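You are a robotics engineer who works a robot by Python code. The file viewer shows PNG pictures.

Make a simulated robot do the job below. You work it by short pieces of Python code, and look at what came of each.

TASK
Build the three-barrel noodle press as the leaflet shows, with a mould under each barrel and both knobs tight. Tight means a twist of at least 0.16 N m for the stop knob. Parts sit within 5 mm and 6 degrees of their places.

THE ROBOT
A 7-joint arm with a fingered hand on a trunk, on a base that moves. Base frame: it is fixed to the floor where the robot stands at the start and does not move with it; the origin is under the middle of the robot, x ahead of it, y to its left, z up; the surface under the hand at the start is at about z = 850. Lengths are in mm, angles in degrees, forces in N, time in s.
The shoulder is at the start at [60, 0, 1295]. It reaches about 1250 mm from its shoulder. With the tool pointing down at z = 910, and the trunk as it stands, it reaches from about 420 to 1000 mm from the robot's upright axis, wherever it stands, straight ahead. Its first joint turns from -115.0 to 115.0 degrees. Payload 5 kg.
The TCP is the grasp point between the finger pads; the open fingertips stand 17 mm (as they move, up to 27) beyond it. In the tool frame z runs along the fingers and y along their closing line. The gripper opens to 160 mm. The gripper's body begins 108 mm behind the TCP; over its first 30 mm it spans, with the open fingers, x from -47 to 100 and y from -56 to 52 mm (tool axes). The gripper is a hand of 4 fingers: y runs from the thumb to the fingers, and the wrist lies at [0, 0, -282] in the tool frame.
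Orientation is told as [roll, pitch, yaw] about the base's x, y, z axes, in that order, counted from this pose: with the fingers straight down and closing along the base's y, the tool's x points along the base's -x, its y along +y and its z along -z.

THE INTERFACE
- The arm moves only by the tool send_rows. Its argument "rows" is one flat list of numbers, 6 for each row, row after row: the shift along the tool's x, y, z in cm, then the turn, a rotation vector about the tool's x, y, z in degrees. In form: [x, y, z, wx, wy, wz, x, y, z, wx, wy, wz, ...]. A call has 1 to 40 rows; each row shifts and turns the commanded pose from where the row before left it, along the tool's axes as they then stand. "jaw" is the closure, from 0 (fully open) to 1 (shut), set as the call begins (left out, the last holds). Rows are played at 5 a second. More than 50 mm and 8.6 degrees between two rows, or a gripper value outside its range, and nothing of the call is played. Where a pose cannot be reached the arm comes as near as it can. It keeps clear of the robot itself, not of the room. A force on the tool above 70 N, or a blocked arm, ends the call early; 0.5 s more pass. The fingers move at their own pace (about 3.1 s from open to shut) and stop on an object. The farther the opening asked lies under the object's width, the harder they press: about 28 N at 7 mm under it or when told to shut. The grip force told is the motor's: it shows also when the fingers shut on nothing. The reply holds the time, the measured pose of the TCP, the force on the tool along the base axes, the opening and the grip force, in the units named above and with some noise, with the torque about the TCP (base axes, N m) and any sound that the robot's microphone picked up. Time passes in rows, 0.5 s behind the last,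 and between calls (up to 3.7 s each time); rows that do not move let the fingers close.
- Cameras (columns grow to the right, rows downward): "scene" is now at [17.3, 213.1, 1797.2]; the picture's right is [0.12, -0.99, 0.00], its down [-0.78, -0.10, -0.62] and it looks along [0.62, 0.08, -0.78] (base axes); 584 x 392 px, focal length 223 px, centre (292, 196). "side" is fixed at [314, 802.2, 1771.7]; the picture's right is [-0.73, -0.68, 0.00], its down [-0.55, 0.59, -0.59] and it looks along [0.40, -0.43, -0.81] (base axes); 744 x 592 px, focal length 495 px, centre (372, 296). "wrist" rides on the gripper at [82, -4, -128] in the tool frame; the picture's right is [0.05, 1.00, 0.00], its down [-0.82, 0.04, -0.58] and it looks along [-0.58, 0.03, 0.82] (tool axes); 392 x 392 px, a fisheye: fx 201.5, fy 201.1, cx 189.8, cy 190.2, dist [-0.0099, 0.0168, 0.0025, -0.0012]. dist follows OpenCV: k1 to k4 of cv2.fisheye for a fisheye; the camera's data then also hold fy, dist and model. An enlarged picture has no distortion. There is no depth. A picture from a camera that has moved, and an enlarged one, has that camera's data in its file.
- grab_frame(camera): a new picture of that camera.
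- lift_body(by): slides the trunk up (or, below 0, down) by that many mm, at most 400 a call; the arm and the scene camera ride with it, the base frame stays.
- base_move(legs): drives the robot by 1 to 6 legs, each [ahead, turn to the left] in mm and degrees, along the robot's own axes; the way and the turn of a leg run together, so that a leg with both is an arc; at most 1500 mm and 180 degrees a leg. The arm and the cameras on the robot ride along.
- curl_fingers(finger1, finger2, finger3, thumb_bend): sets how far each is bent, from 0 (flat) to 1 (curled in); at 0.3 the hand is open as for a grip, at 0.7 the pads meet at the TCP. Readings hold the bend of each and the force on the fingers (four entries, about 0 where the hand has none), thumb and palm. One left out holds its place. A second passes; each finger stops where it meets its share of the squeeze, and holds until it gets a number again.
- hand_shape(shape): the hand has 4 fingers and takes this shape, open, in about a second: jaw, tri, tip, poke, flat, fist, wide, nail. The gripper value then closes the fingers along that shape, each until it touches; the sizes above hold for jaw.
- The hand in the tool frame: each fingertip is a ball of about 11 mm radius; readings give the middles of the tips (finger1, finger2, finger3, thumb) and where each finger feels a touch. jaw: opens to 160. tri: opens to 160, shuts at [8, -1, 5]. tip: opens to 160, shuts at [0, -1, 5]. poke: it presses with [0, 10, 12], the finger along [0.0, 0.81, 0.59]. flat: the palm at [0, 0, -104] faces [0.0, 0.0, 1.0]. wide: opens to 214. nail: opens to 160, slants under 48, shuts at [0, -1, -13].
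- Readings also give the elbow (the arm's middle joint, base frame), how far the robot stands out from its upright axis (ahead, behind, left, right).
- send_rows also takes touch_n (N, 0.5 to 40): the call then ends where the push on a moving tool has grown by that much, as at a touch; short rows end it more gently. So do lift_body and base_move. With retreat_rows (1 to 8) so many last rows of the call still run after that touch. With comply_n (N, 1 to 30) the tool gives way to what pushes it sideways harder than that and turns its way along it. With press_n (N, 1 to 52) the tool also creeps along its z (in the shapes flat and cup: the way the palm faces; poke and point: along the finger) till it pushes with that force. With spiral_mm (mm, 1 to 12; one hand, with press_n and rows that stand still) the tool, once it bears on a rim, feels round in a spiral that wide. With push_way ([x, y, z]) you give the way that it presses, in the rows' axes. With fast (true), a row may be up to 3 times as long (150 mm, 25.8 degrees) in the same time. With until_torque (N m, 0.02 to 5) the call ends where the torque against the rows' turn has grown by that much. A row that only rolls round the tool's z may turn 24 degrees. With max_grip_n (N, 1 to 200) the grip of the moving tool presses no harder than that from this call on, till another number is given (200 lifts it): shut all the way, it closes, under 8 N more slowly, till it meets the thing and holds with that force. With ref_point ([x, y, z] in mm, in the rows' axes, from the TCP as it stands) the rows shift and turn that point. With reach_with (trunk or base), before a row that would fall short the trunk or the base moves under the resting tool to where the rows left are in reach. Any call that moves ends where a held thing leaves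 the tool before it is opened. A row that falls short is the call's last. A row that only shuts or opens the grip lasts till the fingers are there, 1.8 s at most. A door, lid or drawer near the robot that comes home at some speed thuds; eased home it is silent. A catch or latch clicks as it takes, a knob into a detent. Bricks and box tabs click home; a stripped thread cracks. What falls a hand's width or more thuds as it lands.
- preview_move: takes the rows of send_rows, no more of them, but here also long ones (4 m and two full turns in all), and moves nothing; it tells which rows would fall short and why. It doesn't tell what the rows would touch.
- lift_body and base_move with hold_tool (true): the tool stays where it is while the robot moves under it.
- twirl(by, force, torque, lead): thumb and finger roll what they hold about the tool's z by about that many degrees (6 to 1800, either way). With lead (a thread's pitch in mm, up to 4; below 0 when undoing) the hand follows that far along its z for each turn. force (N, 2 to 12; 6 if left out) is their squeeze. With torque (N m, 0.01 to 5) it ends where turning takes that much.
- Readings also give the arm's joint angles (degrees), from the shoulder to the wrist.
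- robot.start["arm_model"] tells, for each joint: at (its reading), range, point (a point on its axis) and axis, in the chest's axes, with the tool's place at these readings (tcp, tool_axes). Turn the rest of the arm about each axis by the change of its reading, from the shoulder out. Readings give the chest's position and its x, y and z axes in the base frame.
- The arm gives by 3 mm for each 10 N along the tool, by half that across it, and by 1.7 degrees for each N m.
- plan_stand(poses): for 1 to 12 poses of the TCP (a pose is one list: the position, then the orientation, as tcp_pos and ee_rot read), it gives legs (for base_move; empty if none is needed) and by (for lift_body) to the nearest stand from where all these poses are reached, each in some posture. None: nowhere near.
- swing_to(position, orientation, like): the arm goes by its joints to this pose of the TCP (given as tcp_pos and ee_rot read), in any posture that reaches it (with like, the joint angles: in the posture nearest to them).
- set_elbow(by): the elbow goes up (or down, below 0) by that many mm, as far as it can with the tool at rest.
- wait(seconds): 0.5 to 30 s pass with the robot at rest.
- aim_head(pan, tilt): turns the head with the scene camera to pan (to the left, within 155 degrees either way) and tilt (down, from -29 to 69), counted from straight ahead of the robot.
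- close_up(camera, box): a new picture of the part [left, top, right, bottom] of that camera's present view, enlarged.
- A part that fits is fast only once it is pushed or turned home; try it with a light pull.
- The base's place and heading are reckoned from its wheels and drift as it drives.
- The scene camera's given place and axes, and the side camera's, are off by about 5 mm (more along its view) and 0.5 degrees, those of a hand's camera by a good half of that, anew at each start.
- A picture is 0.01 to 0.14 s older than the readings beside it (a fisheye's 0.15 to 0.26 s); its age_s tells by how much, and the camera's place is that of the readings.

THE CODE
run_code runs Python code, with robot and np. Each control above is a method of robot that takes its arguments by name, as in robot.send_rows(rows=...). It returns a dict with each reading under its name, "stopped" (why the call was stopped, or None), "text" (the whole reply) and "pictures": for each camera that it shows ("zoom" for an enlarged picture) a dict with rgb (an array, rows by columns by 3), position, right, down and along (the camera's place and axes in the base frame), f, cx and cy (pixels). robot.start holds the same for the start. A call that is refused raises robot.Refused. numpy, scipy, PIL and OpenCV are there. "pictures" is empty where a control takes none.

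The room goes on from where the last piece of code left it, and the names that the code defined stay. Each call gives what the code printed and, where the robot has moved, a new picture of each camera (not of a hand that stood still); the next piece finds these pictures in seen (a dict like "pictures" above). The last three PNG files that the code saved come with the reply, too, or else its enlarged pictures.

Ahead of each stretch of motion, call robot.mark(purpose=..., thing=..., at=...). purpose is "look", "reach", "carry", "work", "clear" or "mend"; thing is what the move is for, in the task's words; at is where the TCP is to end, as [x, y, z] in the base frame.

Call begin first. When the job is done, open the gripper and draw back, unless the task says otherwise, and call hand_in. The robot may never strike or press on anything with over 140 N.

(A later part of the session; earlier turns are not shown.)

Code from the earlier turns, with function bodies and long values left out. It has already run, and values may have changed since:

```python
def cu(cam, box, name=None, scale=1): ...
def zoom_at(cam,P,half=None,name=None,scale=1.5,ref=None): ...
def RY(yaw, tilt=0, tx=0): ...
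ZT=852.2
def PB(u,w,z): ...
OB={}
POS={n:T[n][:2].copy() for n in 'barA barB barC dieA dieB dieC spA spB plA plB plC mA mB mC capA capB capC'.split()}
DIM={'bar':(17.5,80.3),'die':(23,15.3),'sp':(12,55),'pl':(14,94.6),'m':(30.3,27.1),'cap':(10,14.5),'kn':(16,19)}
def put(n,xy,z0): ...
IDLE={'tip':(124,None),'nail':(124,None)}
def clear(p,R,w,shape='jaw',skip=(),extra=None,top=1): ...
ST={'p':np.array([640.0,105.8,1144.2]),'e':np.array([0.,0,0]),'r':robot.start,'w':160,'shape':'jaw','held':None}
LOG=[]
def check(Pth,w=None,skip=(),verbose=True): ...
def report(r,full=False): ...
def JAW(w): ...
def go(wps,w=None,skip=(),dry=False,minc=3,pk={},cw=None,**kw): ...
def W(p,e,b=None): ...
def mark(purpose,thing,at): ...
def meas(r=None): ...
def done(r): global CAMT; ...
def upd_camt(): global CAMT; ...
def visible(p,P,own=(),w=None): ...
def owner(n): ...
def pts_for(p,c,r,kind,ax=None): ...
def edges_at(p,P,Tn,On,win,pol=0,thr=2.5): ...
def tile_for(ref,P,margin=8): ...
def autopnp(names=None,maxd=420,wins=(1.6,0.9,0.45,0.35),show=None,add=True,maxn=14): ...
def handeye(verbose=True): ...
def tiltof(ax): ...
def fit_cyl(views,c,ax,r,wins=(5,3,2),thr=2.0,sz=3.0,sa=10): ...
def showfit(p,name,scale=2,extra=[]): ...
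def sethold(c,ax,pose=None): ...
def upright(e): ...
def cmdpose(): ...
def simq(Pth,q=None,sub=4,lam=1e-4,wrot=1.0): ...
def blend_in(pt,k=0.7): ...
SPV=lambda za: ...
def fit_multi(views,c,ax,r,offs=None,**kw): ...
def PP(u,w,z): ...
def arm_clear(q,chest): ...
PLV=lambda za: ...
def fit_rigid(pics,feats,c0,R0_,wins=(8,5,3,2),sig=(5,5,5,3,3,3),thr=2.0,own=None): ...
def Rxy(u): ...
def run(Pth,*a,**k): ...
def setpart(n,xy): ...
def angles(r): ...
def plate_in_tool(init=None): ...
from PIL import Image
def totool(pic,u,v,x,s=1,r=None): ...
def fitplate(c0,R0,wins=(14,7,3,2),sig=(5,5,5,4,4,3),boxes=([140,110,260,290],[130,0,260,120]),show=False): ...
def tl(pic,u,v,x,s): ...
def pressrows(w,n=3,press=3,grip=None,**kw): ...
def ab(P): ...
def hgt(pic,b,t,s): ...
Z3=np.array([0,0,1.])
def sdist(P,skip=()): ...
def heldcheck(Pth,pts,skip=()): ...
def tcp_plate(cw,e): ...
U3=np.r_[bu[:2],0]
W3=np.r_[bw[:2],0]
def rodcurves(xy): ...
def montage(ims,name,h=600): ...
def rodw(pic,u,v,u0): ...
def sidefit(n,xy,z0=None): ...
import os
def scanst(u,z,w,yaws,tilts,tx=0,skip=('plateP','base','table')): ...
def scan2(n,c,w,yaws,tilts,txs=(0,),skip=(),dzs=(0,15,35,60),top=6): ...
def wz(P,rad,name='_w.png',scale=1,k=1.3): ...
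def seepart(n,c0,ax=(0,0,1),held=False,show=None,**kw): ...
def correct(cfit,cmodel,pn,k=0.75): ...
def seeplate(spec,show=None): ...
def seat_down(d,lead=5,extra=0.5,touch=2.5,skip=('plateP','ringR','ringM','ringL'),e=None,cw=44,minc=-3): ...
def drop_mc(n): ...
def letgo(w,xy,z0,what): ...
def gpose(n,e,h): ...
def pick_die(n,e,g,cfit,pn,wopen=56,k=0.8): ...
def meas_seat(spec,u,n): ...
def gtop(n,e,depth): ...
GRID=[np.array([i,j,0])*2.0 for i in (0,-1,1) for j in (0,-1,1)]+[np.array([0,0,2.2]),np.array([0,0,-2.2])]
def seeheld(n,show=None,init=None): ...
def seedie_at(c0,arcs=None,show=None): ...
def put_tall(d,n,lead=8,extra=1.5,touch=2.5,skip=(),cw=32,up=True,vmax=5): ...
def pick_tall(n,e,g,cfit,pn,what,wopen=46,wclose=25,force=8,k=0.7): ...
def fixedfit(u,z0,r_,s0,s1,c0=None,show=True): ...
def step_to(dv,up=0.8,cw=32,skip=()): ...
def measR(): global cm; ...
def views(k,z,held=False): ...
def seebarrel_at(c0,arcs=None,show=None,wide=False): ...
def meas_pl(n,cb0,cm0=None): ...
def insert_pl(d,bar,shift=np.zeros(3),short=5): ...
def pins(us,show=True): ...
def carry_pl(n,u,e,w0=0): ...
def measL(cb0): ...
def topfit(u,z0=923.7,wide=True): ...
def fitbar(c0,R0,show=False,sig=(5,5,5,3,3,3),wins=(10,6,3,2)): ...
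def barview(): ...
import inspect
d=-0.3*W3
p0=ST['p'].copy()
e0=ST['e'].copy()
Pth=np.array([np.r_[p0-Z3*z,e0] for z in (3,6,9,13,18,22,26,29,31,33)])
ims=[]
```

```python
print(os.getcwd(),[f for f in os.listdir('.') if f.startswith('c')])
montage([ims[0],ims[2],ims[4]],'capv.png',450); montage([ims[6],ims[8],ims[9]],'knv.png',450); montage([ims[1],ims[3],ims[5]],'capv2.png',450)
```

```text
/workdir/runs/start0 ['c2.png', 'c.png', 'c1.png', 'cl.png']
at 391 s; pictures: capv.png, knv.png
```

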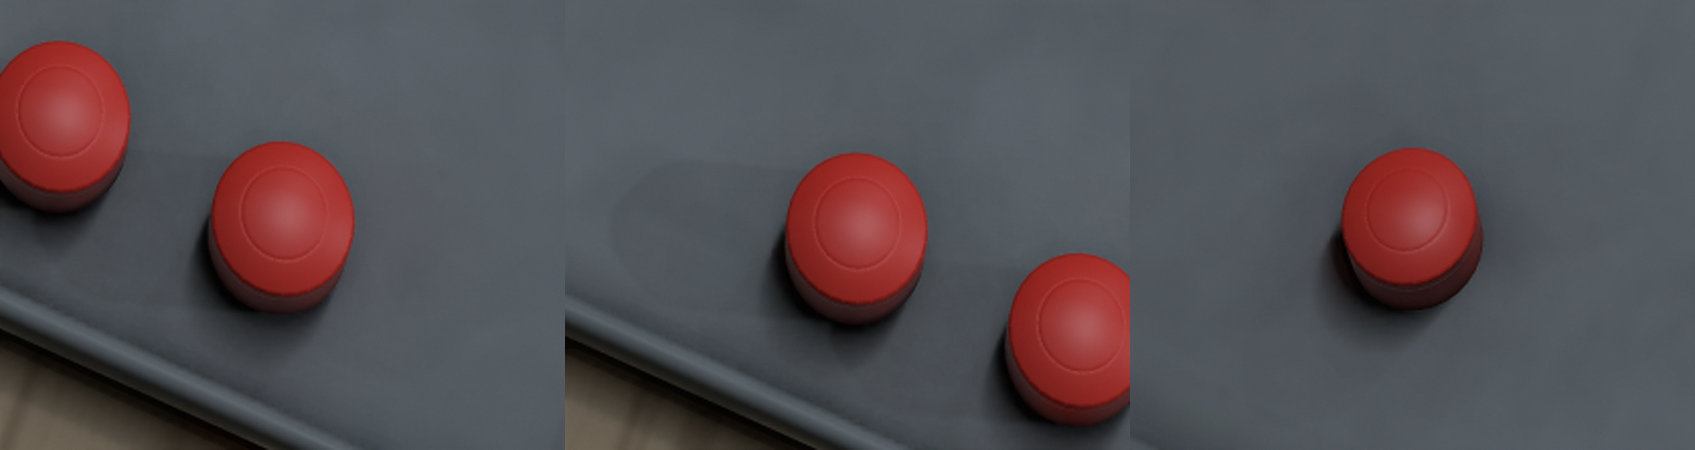

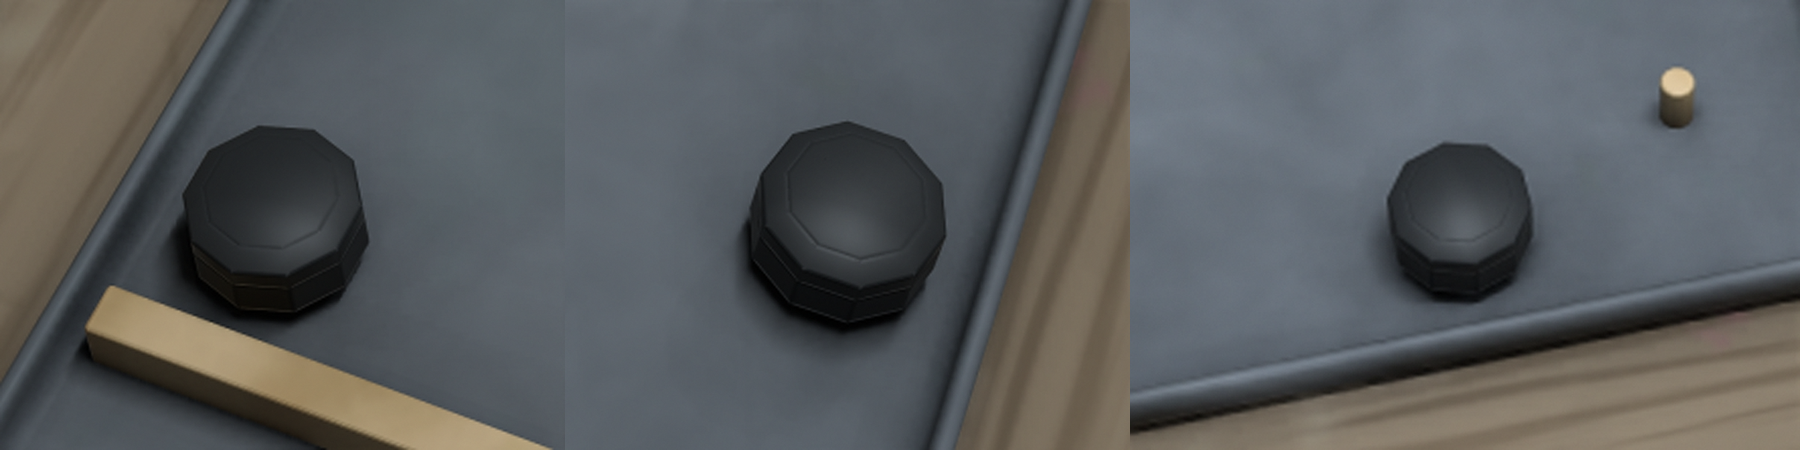

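View /workdir/runs/start0/capv2.png

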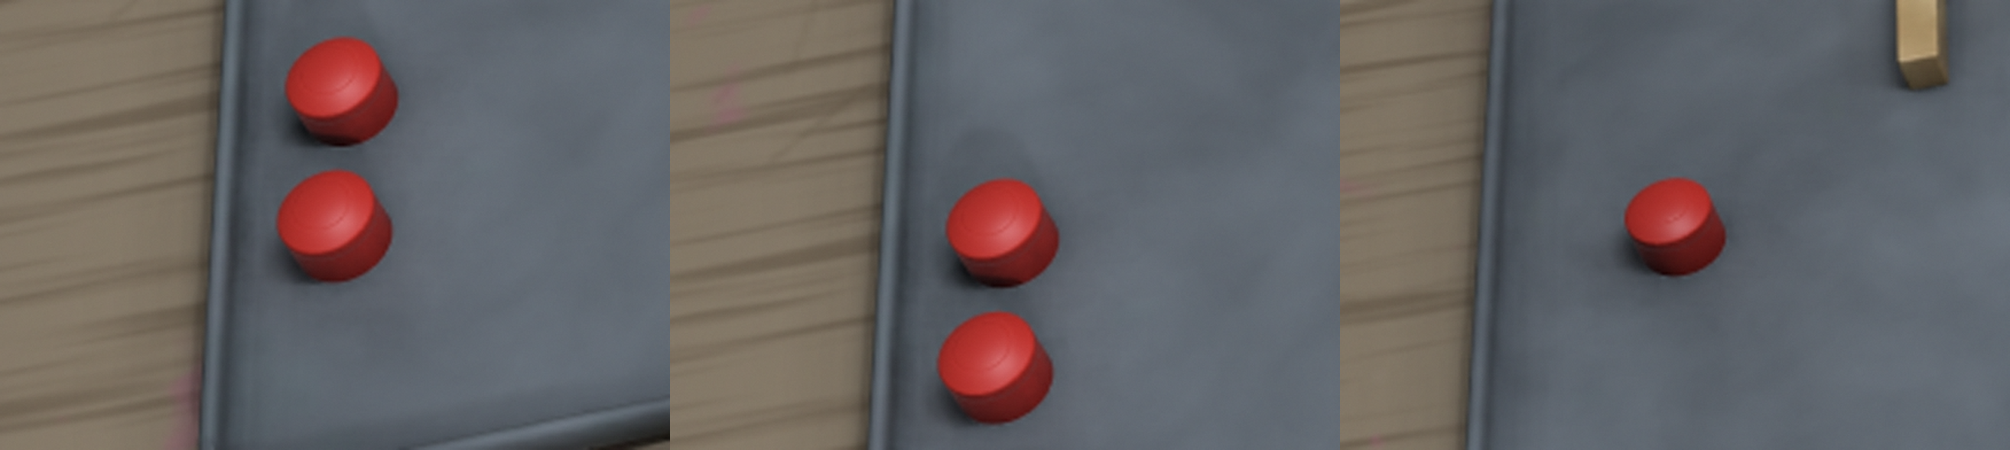

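```python
for n in ['rim0','rim1','rim2','rim3','stick1','stick2','leaf','leafback','capA','knA']: print(n,[np.round(x,2).tolist() if not isinstance(x,str) else x for x in OB[n]])
print(IDLE)
for n in ['capA','capB','capC','knA','knB']: print(n,sdist(np.array([np.r_[POS[n][:2],ZT+6]]),skip=(n,'table'))[:4])
```

```text
rim0 ['b', [685.7, 273.35, 857.0], [[-0.94, 0.35, 0.0], [-0.35, -0.94, 0.0], [0.0, 0.0, 1.0]], [206.99, 5.0, 6.5]]
rim1 ['b', [412.05, 417.05, 857.0], [[-0.35, -0.94, 0.0], [0.94, -0.35, 0.0], [0.0, 0.0, 1.0]], [230.39, 5.0, 6.5]]
rim2 ['b', [529.85, 706.45, 857.0], [[0.94, -0.35, 0.0], [0.35, 0.94, 0.0], [0.0, 0.0, 1.0]], [210.69, 5.0, 6.5]]
rim3 ['b', [803.5, 562.75, 857.0], [[0.33, 0.94, 0.0], [-0.94, 0.33, 0.0], [0.0, -0.0, 1.0]], [229.91, 5.0, 6.5]]
stick1 ['b', [742.0, 504.5, 858.5], [[0.94, -0.35, 0.0], [0.35, 0.94, 0.0], [0.0, 0.0, 1.0]], [70.0, 5.0, 6.5]]
stick2 ['b', [687.0, 655.5, 858.5], [[0.94, -0.35, 0.0], [0.35, 0.94, 0.0], [0.0, 0.0, 1.0]], [70.0, 5.0, 6.5]]
leaf ['b', [628.58, -64.15, 980.86], [[0.31, 0.82, 0.48], [-0.95, 0.27, 0.16], [0.0, -0.51, 0.86]], [212.7, 4.0, 152.26]]
leafback ['b', [710.18, -35.77, 951.24], [[0.31, 0.95, -0.0], [-0.95, 0.31, 0.0], [0.0, -0.0, 1.0]], [210.7, 25.0, 100.0]]
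capA ['c', [396.26, 633.11], 10, 852.2, 866.7]
knA ['c', [799.2, 494.6], 16, 852.2, 871.2]
{'tip': (123.5, -13.5), 'nail': (124, None)}
capA [(17.3, 'rim2'), (25.6, 'capB'), (55.0, 'rim1'), (165.7, 'capC')]
capB [(18.5, 'rim2'), (25.6, 'capA'), (90.6, 'rim1'), (130.2, 'capC')]
capC [(38.2, 'rim2'), (65.0, 'stick2'), (130.2, 'capB'), (165.7, 'capA')]
knA [(21.6, 'rim3'), (24.1, 'stick1'), (91.1, 'wall'), (162.5, 'rim0')]
knB [(22.2, 'rim1'), (53.7, 'pegspB'), (91.5, 'rim0'), (102.6, 'pegspA')]
at 391 s; pictures: none, as the robot has not moved
```

```python
zc=zoom_at('scene',np.r_[POS['capA'][:2],ZT+8],half=4.5,name='capz.png',scale=2.4)
print(zc['rgb'].shape)
for h in (11,12,13,14,15):
    c_,a_=fit_multi([(zc,'c',h,9.9,'all'),(zc,'c',0.3,10,'near')],np.r_[POS['capA'][:2],ZT],(0,0,1),10,sz=0.01,sa=0.01,offs=GRID[:9])
zk=zoom_at('scene',np.r_[POS['knB'][:2],ZT+8],half=6,name='knz.png',scale=2.4)
for n in ['capA','capB','capC','knA','knB']: sidefit(n,POS[n])
```

```text
(392, 584, 3)
cyl [396.63 633.88 852.2 ] uw [ 732.58 -414.98  852.2 ] tilt(u,w) [0. 0.] med 0.61 106 139 [90, 49] sd [0.04 0.05 0.01 0.01 0.01]
cyl [396.18 633.12 852.2 ] uw [ 731.93 -415.58  852.2 ] tilt(u,w) [-0.  0.] med 0.24 133 139 [90, 49] sd [0.04 0.04 0.01 0.01 0.01]
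cyl [396.6  633.51 852.2 ] uw [ 732.23 -415.08  852.2 ] tilt(u,w) [0. 0.] med 0.28 139 139 [90, 49] sd [0.04 0.04 0.01 0.01 0.01]
cyl [396.18 633.03 852.2 ] uw [ 731.84 -415.59  852.2 ] tilt(u,w) [-0. -0.] med 0.35 138 139 [90, 49] sd [0.04 0.04 0.01 0.01 0.01]
cyl [396.12 632.44 852.2 ] uw [ 731.27 -415.77  852.2 ] tilt(u,w) [-0. -0.] med 0.28 101 139 [90, 49] sd [0.04 0.04 0.01 0.01 0.01]
cyl [396.14 633.55 854.4 ] uw [ 732.36 -415.53  854.4 ] tilt(u,w) [-0.  0.] med 0.39 85 98 [49, 49] sd [0.02 0.02 0.01 0.01 0.01]
cyl [428.26 644.47 852.2 ] uw [ 736.63 -381.87  852.2 ] tilt(u,w) [-0.  0.] med 0.51 81 98 [49, 49] sd [0.02 0.02 0.01 0.01 0.01]
cyl [566.62 674.58 854.4 ] uw [ 738.47 -240.29  854.4 ] tilt(u,w) [-0.  0.] med 0.44 71 98 [49, 49] sd [0.02 0.02 0.01 0.01 0.01]
cyl [800.48 494.79 850.  ] uw [515.55 -47.1  850.  ] tilt(u,w) [-0.  0.] med 0.65 68 91 [49, 42] sd [0.03 0.04 0.01 0.01 0.01]
cyl [483.8  302.21 852.2 ] uw [ 390.18 -395.89  852.2 ] tilt(u,w) [-0. -0.] med 0.52 71 98 [49, 49] sd [0.03 0.03 0.01 0.01 0.01]
at 391 s; pictures: capz.png, knz.png, _z.png
```

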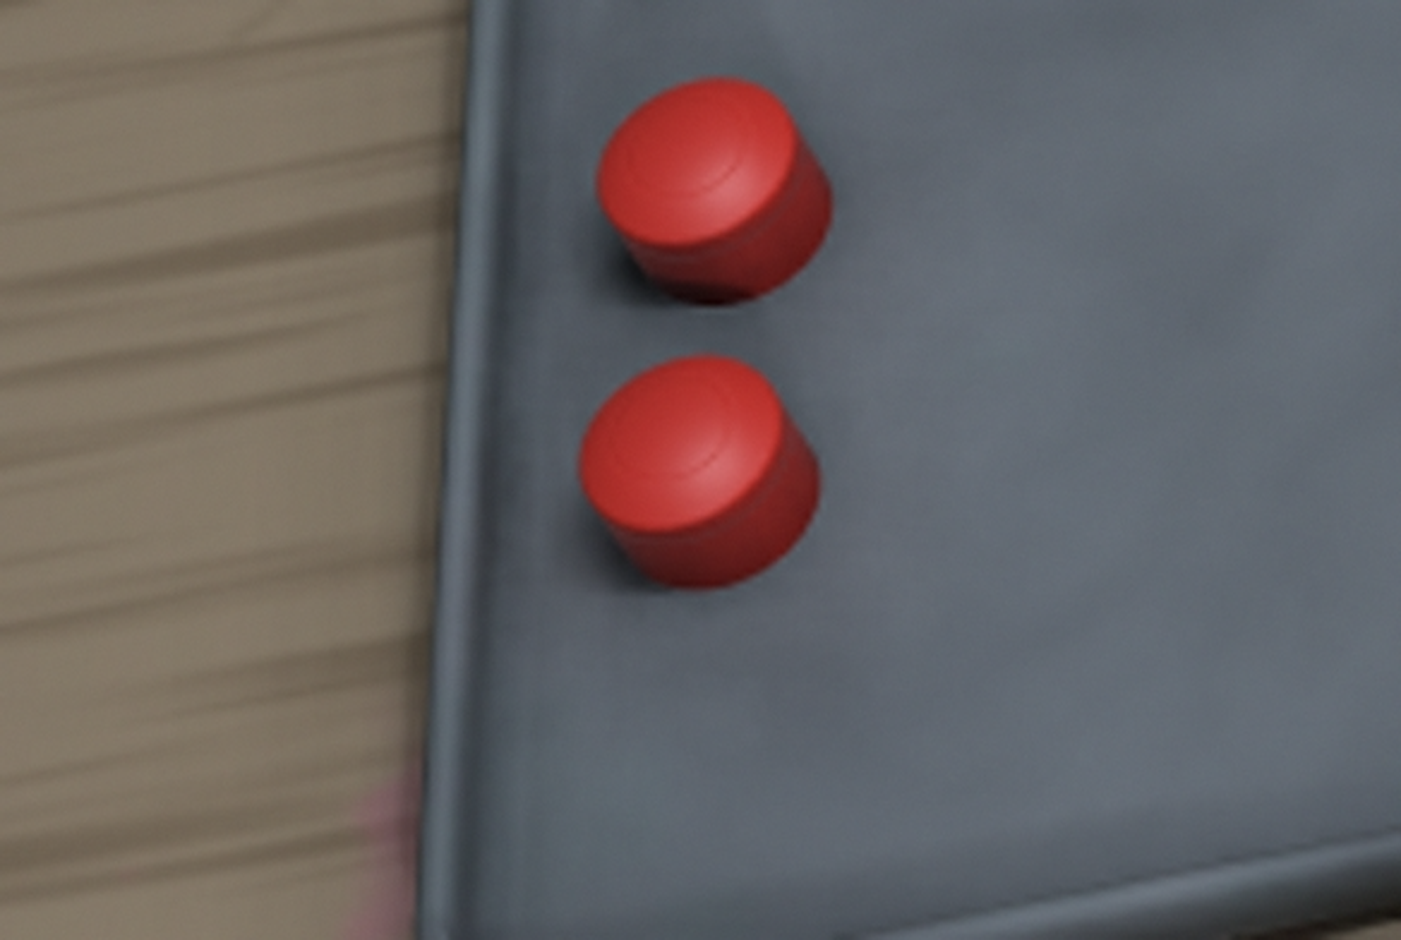

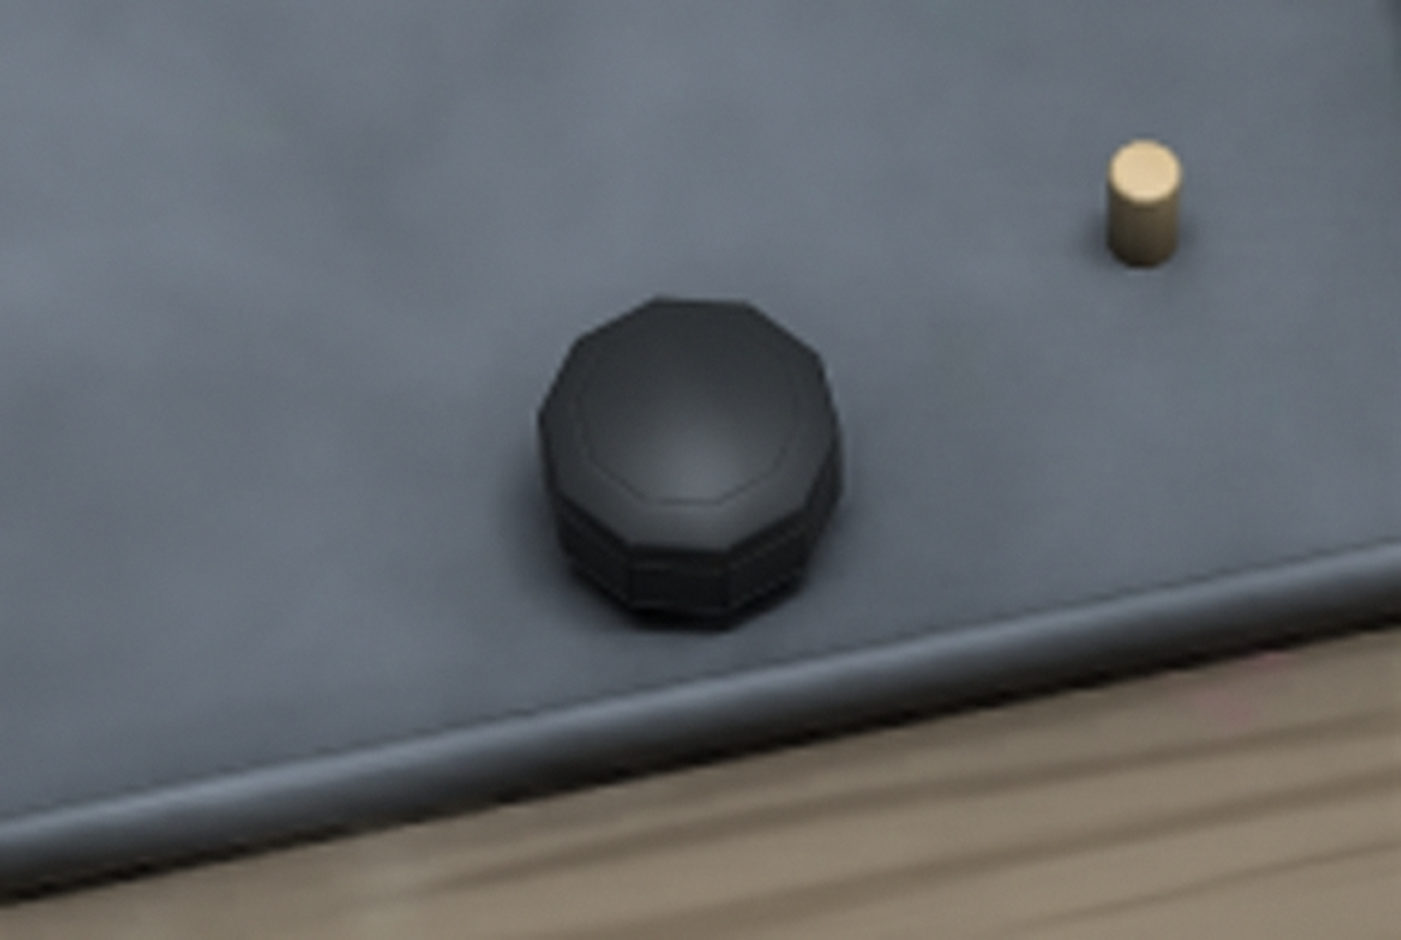

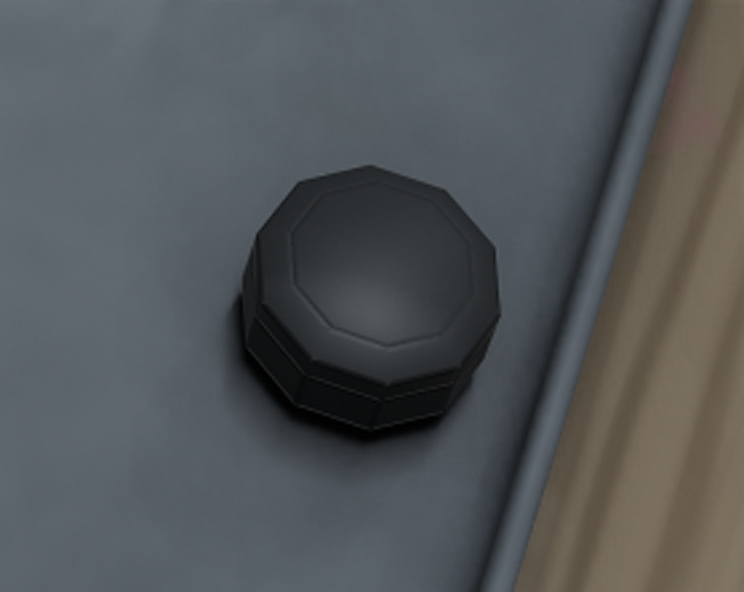

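```python
ZB=1033.9
POS['capA']=np.array([396.3,633.3]); POS['capB']=np.array([428.5,644.4]); POS['capC']=np.array([566.8,674.4])
for n in('capA','capB','capC'): put(n,POS[n],ZT)
Rb=np.c_[U3,-W3,Z3]
OB['wbar']=('b',PB(0,0,ZB-8),Rb,np.array([150,21,8.]))
print(OB['base'])
print([ (l[2].get('shape'),) for l in LOG[:1]], ST['r'].keys())
print(robot.start['arm_model'])
```

```text
('b', array([949.72,  -0.93, 855.  ]), array([[-0.2 , -0.98,  0.  ],
       [ 0.98, -0.2 ,  0.  ],
       [ 0.  ,  0.  ,  1.  ]]), array([140. ,  59. ,   5.2]))
[('jaw',)] dict_keys(['stopped', 'text', 't', 'tcp_pos', 'ee_rot', 'contact_force', 'torque', 'gripper_width', 'grasp_force', 'shape', 'bend', 'finger forces', 'fingertips', 'touch', 'joint angles', 'elbow', "joints allow a turn about the tool's z of", 'trunk travel left (down, up)', 'robot x, y, heading', 'stands out', 'chest position', 'chest axes', 'head pan, tilt', 'stopped in row 10', 'pictures'])
{'at': [1.86, 24.8, 14.91, 112.8, -9.08, 43.49, -71.65], 'range': [[-112.0, 112.0], [-18.0, 155.0], [-147.0, 147.0], [2.0, 147.0], [-164.0, 164.0], [-115.0, 115.0], [-172.0, 172.0]], 'point': [[59.9, -0.1, -99.9], [59.9, -0.1, 0.1], [122.7, -2.2, 136.0], [307.4, 2.9, 435.7], [435.3, 38.1, 358.1], [640.0, 105.8, 130.8], [640.1, 105.8, 60.8]], 'axis': [[0.0001, 0.0001, -1.0], [0.0324, 0.9995, 0.0001], [0.4192, -0.0137, 0.9078], [-0.2022, 0.9734, 0.108], [0.6535, 0.2162, -0.7254], [-0.3147, 0.9492, -0.0006], [0.0003, -0.0005, -1.0]], 'slides': [False, False, False, False, False, False, False], 'tcp': [640.1, 105.7, -150.9], 'tool_axes': [[-1.0, 0.0, -0.0003], [0.0, 1.0, -0.0005], [0.0003, -0.0005, -1.0]]}
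at 391 s; pictures: none, as the robot has not moved
```

```python
e0=ST['e'].copy(); p0=ST['p'].copy()
eC=np.array([-76,0,-0.8]); gC=gpose('capC',eC,20.3); hC=gC+Z3*42
wps=[W(p0+Z3*42,e0,14),W(PB(15,-85,1088),[-78,0,0],45),W(PB(280,-128,1070),[-77,0,0],110),W(hC+np.array([25,-45,60]),eC,50),W(hC,eC)]
P_=go(wps,w=58,dry=True,pk=dict(vmax=45,acc=11)); print(np.round(P_[:8,:3]))
print(clear(hC,RY(*eC),160,'tip',top=4)); print(clear(gC,RY(*eC),34,'tip',top=5,skip=('capC',)))
```

```text
rows 24 hand [(7.7, 'wbar', 0, [30.0, 39.0, 6.0]), (17.5, 'rodL', 5, [30.0, 60.0, -46.0]), (20.6, 'plBpin', 3, [-6.0, 38.0, 18.0]), (32.7, 'rim2', 23, [36.0, 38.0, 18.0])] arm (69.2, 'shelf', 9) q_end [-56.  54.  -6.  68.   5.  58.  36.] j7 -16 36 ikerr 0.0001
[[ 950.    2. 1046.]
 [ 950.    2. 1065.]
 [ 929.    1. 1081.]
 [ 889.    1. 1085.]
 [ 854.   25. 1086.]
 [ 838.   65. 1083.]
 [ 822.  106. 1080.]
 [ 807.  147. 1077.]]
[(38.7, 'rim2', [6.0, -92.0, 16.0]), (43.3, 'table', [6.0, -92.0, 16.0]), (44.4, 'capB', [0.0, -93.0, 4.0]), (49.3, 'stick2', [-6.0, 89.0, 18.0])]
[(1.2, 'table', [6.0, 26.0, 18.0]), (10.6, 'stick2', [-36.0, 122.0, -2.0]), (18.6, 'rim2', [36.0, 122.0, -2.0]), (49.5, 'rim3', [30.0, 124.0, -14.0]), (72.4, 'capB', [0.0, -54.0, -37.0])]
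at 391 s; pictures: scene, wrist, side
```

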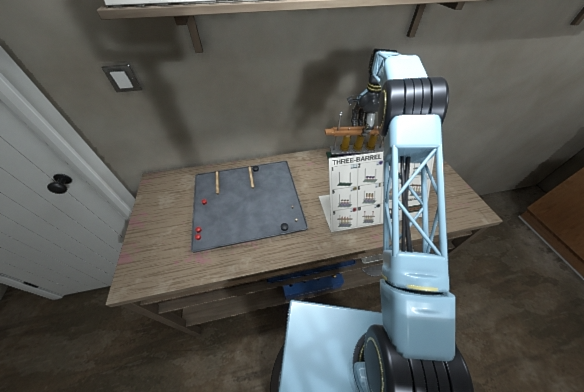

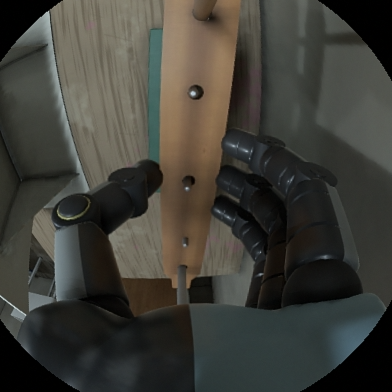

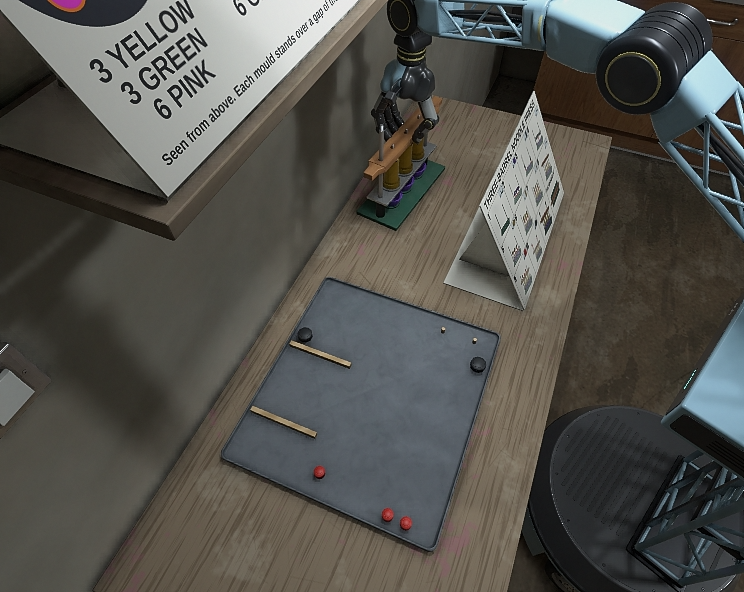

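```python
mark('clear','wooden bar',p0+Z3*42)
r=run([np.r_[ST['p'],ST['e']]],w=58,quiet=True); print('opened',r['gripper_width'],r['finger forces'])
mark('reach','red cap',gC)
wps=[W(p0+Z3*44,e0,14),W(PB(10,-100,1088),[-78,0,0],45),W(PB(280,-130,1070),[-77,0,0],110),W(hC+np.array([25,-45,60]),eC,50),W(hC,eC)]
r=go(wps,pk=dict(vmax=45,acc=11))
r=robot.hand_shape(shape='tip'); ST['shape']='tip'; ST['w']=160; done(r); report(r)
_views1=views
def views(k,z,held=False):
    if k=='cap': return [(z,'c',13,9.9,'all' if not held else [(-50,50),(130,230)]),(z,'c',0.3,10,[(-60,60)])]
    return _views1(k,z,held)
c_,a_,pn,Rn=seepart('capC',np.r_[POS['capC'],ZT],sa=0.3,show='f.png',offs=GRID)
zoom_at('side',PB(0,0,1040),half=50,name='sr.png')
```

```text
opened 57.3 [0.1, 0.1, 0.0, 0.1, 0.1, 0.0]
rows 24 hand [(7.7, 'wbar', 0, [30.0, 39.0, 6.0]), (21.3, 'plBpin', 3, [-6.0, 38.0, 18.0]), (28.7, 'rodL', 6, [30.0, 63.0, -56.0]), (32.7, 'rim2', 23, [36.0, 38.0, 18.0])] arm (68.6, 'shelf', 8) q_end [-56.  54.  -6.  68.   5.  58.  36.] j7 -17 36 ikerr 0.0001
t 397.5 stop: None | tcp [564.13 674.84 913.23] dp [-3.09  0.34 -1.27] drot [ 0.32 -0.11 -0.18] | F [0.3, 0.1, 0.6] T [0.01, 0.0, -0.01] | w 57.2 grip 0.1
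   tips [[30.3, 39.5, 6.2], [-0.1, 39.1, 6.5], [-30.0, 39.5, 5.5], [0.5, -41.5, 4.9]] ff [0.0, 0.1, 0.1, 0.0, 0.0, 0.1] q [-55.8, 53.0, -4.6, 69.6, 3.6, 56.6, 37.0] chest [-0.2, 0.2, 1141.4] armclear (203.9, 'wall', 11)
   > joints allow a turn about the tool's z of: [160.0, -240.0]
t 398.4 stop: None | tcp [564.33 674.84 913.33] dp [-2.89  0.34 -1.17] drot [ 0.32 -0.11 -0.18] | F [-0.2, 0.4, 0.3] T [-0.03, 0.0, 0.01] | w 159.7 grip 0.2
   tips [[30.7, 118.8, -9.7], [-0.4, 89.8, 7.4], [-30.1, 123.0, -14.3], [-0.1, -89.3, 5.0]] ff [0.0, 0.0, 0.1, 0.1, 0.0, 0.0] q [-55.8, 53.0, -4.6, 69.6, 3.6, 56.6, 37.0] chest [-0.2, 0.3, 1141.4] armclear (203.9, 'wall', 11)
cyl [566.6  672.23 853.51] uw [ 736.17 -240.77  853.51] tilt(u,w) [-0.17 -0.08] med 0.19 124 131 [90, 41] sd [0.06 0.1  0.24 0.21 0.17]
   in tool [-2.49 -0.44 60.92] axis [-0.06  1.03]
at 398 s; pictures: scene, wrist, side, _w.png, f.png, sr.png
```

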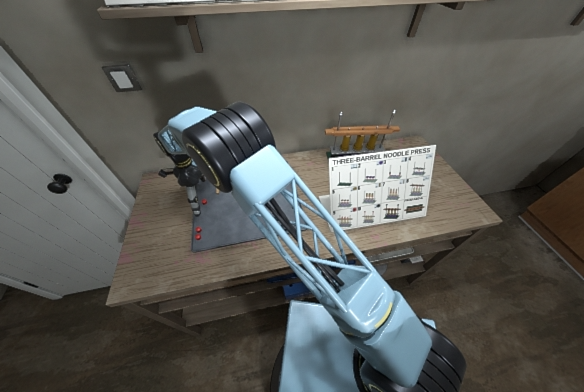

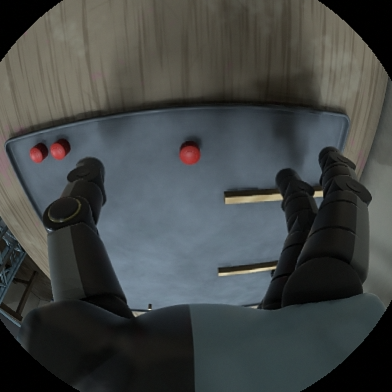

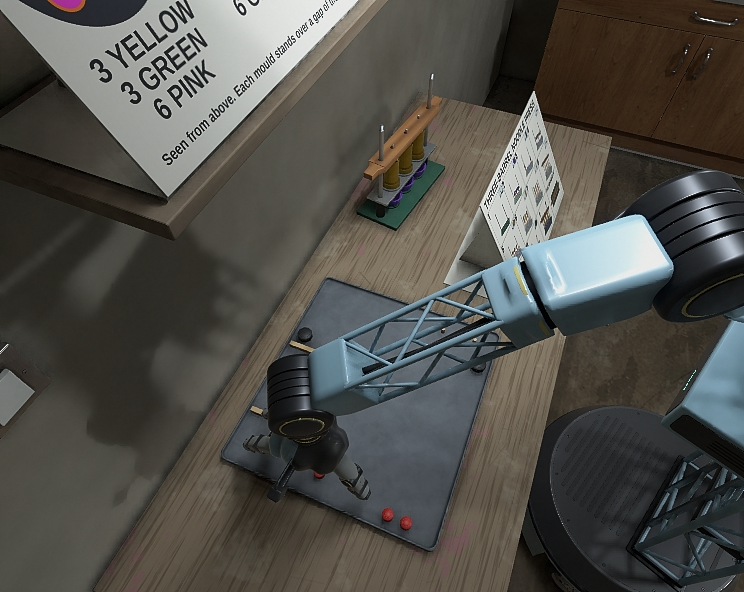

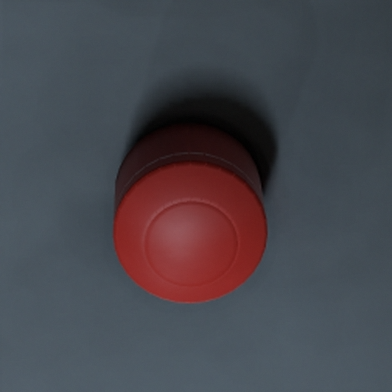

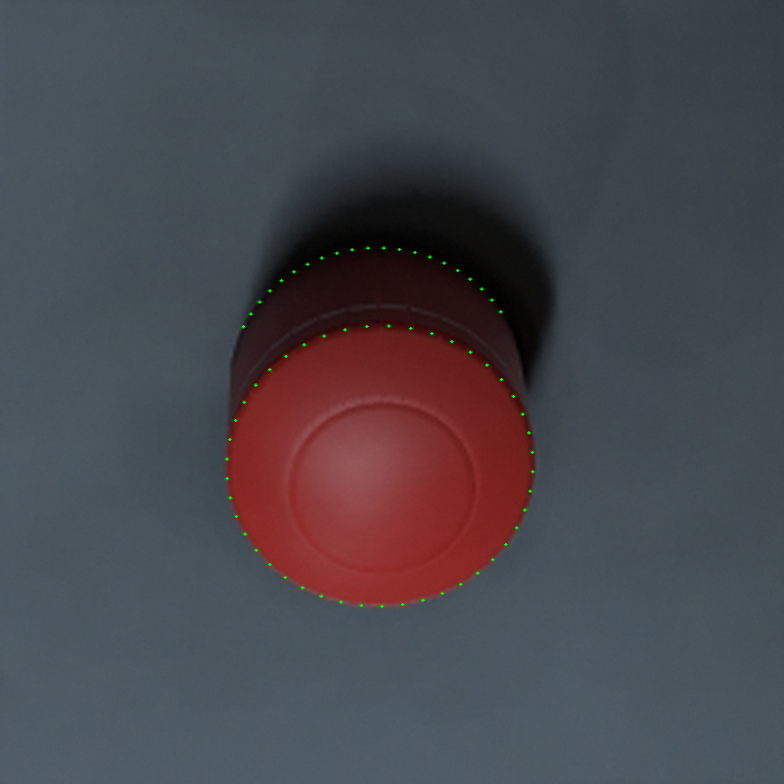

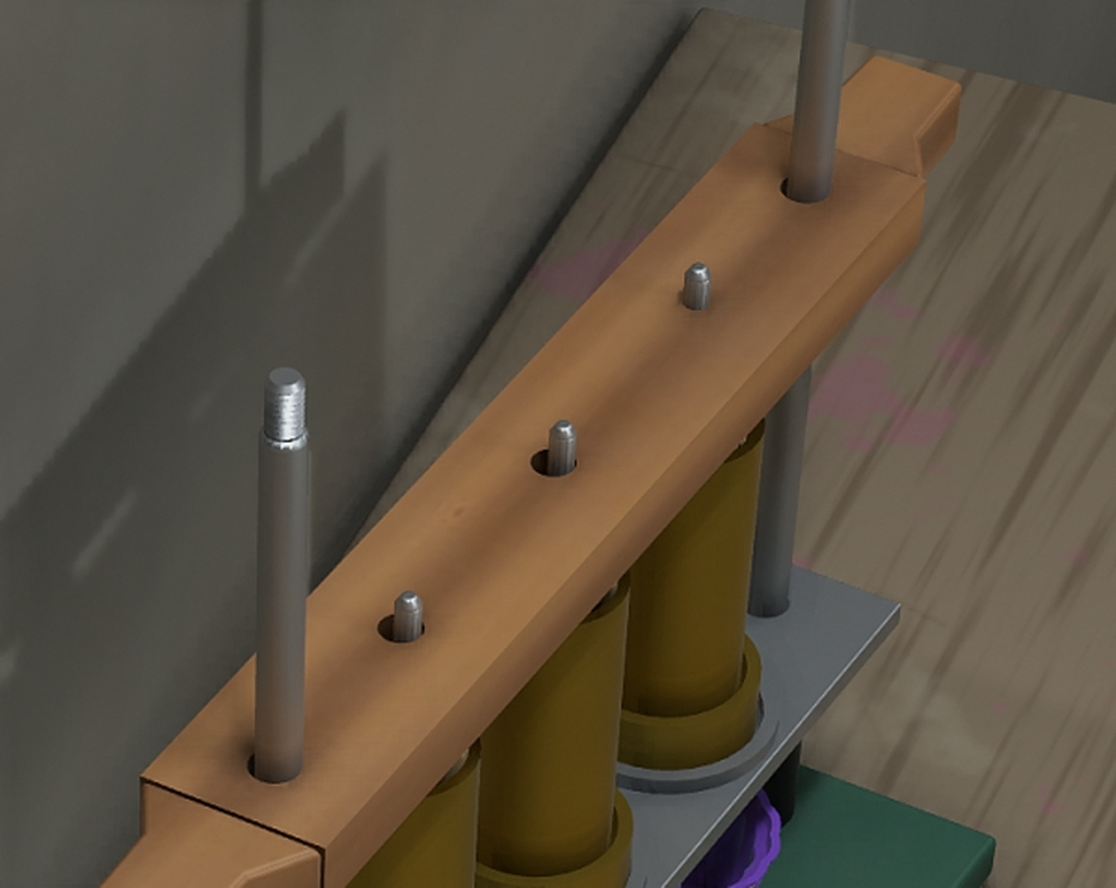

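```python
c_,a_,pn,Rn=seepart('capC',np.r_[POS['capC'],ZT],sa=0.3,sz=0.05,offs=[np.array([x,y,0]) for x in(-2,0,2) for y in (-2,0,2)])
correct(c_,np.r_[POS['capC'],ZT],pn,0.8)
gC=gpose('capC',eC,20.8)
r=go([W(gC+Z3*10,eC,6),W(gC,eC)],w=36,skip=('capC',),minc=-1,pk=dict(vmax=5,acc=2.5),still=2)
c_,a_,pn,Rn=seepart('capC',np.r_[POS['capC'],ZT],sa=0.3,held=True,show='f.png',offs=GRID)
print(pn-[0,0,ZT])
cu('wrist',[120,120,260,260],'h.png')
```

```text
cyl [566.77 671.7  852.22] uw [ 735.62 -240.72  852.22] tilt(u,w) [-0.28 -0.19] med 0.35 113 131 [90, 41] sd [0.05 0.04 0.05 0.22 0.17]
   in tool [-3.05 -0.43 62.2 ] axis [-0.16  0.92]
true-cmd [-1.9   2.55 -0.1 ]
rows 10 hand [(1.7, 'table', 9, [6.0, 27.0, 18.0]), (38.8, 'rim2', 1, [6.0, -30.0, 16.0])] arm (199.3, 'wall', 11) q_end [-56.  56.  -4.  69.   4.  54.  37.] j7 37 37 ikerr 0.0
t 401.5 stop: None | tcp [567.23 674.77 870.83] dp [ 0.01  0.27 -2.17] drot [ 0.32 -0.11 -0.18] | F [-0.4, -1.0, 0.8] T [0.02, 0.04, -0.02] | w 31.0 grip 0.0
   tips [[29.5, 113.2, -4.8], [0.1, 13.4, 1.5], [-29.8, 116.6, -7.5], [-0.1, -26.5, 2.0]] ff [0.0, 0.7, 0.0, 0.1, 0.9, 0.0] q [-56.3, 55.8, -5.8, 69.8, 5.3, 53.7, 35.8] chest [-0.3, 0.2, 1141.0] armclear (202.3, 'wall', 11)
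   > mean force: [-0.57, -0.22, 2.11]
   > touch: [-, [0.4, 4.9, 5.4], -, [-0.4, -14.5, 3.3]]
   > joints allow a turn about the tool's z of: [160.0, -240.0]
cyl [564.64 670.5  848.56] uw [ 734.87 -243.04  848.56] tilt(u,w) [-0.13  0.02] med 0.85 40 75 [52, 23] sd [0.08 0.16 0.3  0.26 0.21]
   in tool [-2.88 -4.65 23.77] axis [0.04 1.13]
[568.03 674.23  20.22]
at 402 s; pictures: scene, wrist, side, _w.png, f.png, h.png
```

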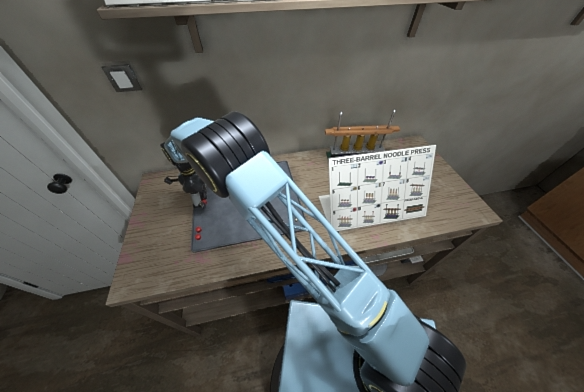

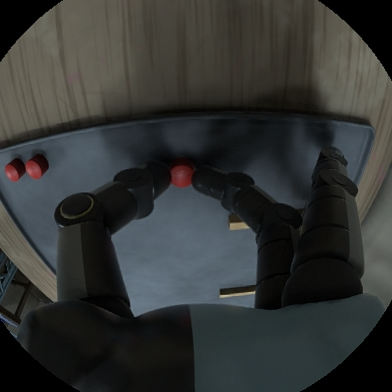

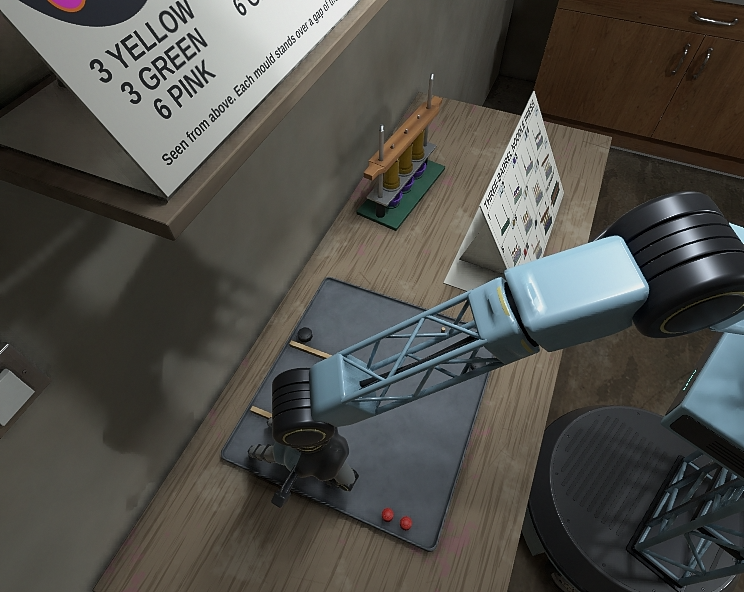

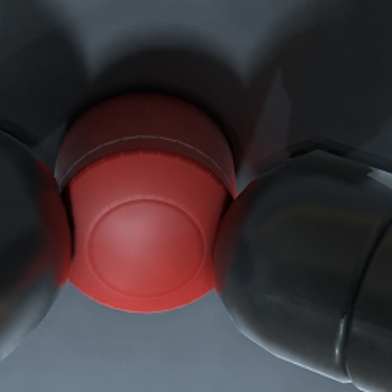

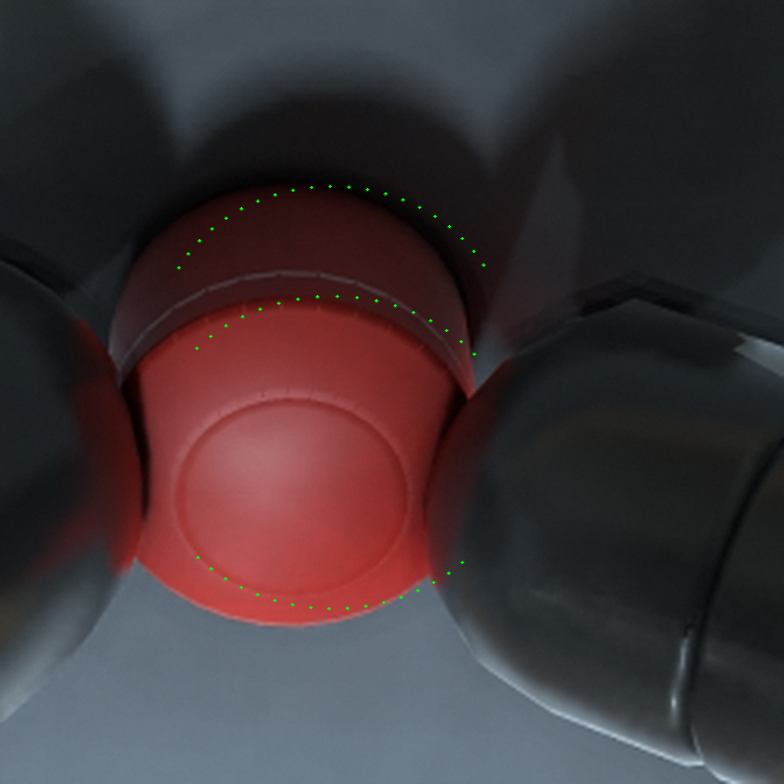

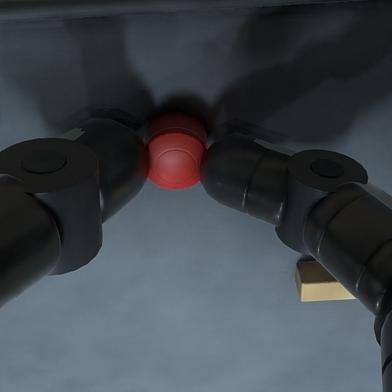

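```python
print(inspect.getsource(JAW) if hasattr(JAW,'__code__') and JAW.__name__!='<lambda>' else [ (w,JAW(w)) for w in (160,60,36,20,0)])
for l in LOG:
    r_=l[2]
    if r_.get('shape') in('tip','nail'): print(r_['t'],r_['shape'],'w',r_['gripper_width'],'g',r_['grasp_force'],r_['fingertips'][1],r_['fingertips'][3],r_['fingertips'][0],r_['bend'],r_['finger forces'],'z',round(r_['tcp_pos'][2],1))
print(ST['r']['text'])
```

```text
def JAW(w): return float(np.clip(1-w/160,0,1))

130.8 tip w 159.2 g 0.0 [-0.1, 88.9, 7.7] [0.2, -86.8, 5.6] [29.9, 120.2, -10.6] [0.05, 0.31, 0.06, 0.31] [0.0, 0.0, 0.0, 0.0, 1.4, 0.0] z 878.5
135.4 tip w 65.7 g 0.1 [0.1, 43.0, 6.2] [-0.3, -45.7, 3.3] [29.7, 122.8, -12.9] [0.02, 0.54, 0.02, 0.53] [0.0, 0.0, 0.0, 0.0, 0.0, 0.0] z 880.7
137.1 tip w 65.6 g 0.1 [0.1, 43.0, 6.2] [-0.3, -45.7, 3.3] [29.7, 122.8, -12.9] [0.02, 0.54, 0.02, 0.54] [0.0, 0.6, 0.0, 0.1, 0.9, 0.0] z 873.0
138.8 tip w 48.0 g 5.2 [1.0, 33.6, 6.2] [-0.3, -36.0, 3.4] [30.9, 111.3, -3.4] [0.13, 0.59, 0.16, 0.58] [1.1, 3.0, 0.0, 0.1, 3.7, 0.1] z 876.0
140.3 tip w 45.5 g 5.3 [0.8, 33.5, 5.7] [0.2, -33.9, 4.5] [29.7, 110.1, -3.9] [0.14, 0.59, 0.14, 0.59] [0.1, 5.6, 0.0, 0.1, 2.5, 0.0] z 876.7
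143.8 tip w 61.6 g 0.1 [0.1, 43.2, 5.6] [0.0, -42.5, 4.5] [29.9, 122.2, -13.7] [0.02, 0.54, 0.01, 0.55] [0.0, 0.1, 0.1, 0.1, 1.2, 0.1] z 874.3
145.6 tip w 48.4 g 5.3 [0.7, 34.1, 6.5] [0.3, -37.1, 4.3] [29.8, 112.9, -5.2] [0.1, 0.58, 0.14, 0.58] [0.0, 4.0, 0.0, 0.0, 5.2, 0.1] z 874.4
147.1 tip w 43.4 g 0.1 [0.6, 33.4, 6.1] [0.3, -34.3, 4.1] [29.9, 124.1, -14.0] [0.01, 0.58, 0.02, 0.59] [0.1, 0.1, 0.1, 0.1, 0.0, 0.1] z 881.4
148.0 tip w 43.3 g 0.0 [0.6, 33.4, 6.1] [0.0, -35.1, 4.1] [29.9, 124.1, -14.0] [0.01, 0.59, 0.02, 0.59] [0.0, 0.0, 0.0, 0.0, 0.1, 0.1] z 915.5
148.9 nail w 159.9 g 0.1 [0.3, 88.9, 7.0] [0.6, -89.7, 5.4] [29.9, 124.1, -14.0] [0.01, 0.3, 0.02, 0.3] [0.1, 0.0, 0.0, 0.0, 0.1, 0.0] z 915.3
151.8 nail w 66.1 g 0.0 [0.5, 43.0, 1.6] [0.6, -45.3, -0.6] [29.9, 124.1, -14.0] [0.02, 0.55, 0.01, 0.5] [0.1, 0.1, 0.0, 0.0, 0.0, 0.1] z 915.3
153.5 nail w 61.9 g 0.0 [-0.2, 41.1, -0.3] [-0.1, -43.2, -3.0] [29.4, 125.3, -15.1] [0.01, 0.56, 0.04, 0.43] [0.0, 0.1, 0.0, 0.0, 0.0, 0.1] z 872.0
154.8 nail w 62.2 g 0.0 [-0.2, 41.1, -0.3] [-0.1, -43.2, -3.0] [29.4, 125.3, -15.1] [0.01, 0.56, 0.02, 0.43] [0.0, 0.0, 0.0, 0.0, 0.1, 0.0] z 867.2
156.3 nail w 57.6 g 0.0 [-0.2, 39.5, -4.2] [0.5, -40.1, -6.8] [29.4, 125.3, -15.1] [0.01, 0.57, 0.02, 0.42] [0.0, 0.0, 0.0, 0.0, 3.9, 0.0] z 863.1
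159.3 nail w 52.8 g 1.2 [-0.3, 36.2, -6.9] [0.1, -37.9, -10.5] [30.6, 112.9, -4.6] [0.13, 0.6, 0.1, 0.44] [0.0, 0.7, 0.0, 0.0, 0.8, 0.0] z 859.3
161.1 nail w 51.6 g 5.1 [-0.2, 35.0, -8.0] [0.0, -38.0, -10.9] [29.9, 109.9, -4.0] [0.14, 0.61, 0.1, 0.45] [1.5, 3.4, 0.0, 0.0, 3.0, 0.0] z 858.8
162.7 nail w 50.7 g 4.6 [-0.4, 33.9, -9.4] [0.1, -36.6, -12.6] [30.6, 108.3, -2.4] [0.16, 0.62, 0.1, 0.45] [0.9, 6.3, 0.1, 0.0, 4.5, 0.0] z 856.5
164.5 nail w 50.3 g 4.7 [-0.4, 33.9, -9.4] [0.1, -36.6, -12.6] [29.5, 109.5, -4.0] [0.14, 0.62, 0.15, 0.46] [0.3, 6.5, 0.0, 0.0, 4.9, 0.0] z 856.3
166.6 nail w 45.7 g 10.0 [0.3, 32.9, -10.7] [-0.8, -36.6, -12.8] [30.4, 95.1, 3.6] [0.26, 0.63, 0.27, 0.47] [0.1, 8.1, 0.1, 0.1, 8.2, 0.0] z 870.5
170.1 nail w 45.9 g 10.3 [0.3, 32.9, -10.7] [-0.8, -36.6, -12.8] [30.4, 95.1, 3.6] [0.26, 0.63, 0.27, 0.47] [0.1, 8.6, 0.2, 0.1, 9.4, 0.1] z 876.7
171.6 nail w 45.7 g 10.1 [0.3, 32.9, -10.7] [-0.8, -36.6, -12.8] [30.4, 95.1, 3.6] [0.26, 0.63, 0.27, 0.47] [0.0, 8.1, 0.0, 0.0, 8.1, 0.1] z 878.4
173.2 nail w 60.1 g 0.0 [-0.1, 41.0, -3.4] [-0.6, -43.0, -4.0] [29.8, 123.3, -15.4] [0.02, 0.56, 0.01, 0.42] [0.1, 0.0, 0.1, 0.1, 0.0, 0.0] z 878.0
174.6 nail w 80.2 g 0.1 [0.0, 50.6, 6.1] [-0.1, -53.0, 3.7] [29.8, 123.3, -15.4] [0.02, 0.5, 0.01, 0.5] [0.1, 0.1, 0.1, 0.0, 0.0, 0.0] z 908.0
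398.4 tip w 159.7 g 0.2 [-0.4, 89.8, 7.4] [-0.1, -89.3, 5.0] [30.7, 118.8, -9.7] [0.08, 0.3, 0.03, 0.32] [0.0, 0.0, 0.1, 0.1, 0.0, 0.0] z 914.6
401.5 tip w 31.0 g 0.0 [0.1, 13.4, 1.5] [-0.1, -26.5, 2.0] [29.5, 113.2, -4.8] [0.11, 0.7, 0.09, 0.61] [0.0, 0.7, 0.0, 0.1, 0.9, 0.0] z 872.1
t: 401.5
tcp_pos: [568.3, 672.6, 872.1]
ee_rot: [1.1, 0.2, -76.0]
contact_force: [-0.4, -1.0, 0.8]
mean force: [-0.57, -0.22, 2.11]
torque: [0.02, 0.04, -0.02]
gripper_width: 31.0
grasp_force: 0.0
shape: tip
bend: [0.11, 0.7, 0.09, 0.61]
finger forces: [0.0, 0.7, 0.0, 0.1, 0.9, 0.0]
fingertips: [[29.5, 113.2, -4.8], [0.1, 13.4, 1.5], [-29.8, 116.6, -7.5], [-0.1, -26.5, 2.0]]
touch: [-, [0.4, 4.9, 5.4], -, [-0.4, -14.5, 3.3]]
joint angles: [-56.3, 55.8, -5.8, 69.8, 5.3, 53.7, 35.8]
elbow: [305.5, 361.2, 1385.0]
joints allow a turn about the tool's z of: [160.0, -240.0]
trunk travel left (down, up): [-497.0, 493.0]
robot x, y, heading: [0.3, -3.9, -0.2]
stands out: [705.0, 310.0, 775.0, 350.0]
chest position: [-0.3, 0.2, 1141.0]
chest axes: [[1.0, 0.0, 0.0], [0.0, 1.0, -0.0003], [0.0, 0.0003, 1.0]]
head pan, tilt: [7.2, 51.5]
at 402 s; pictures: none, as the robot has not moved
```

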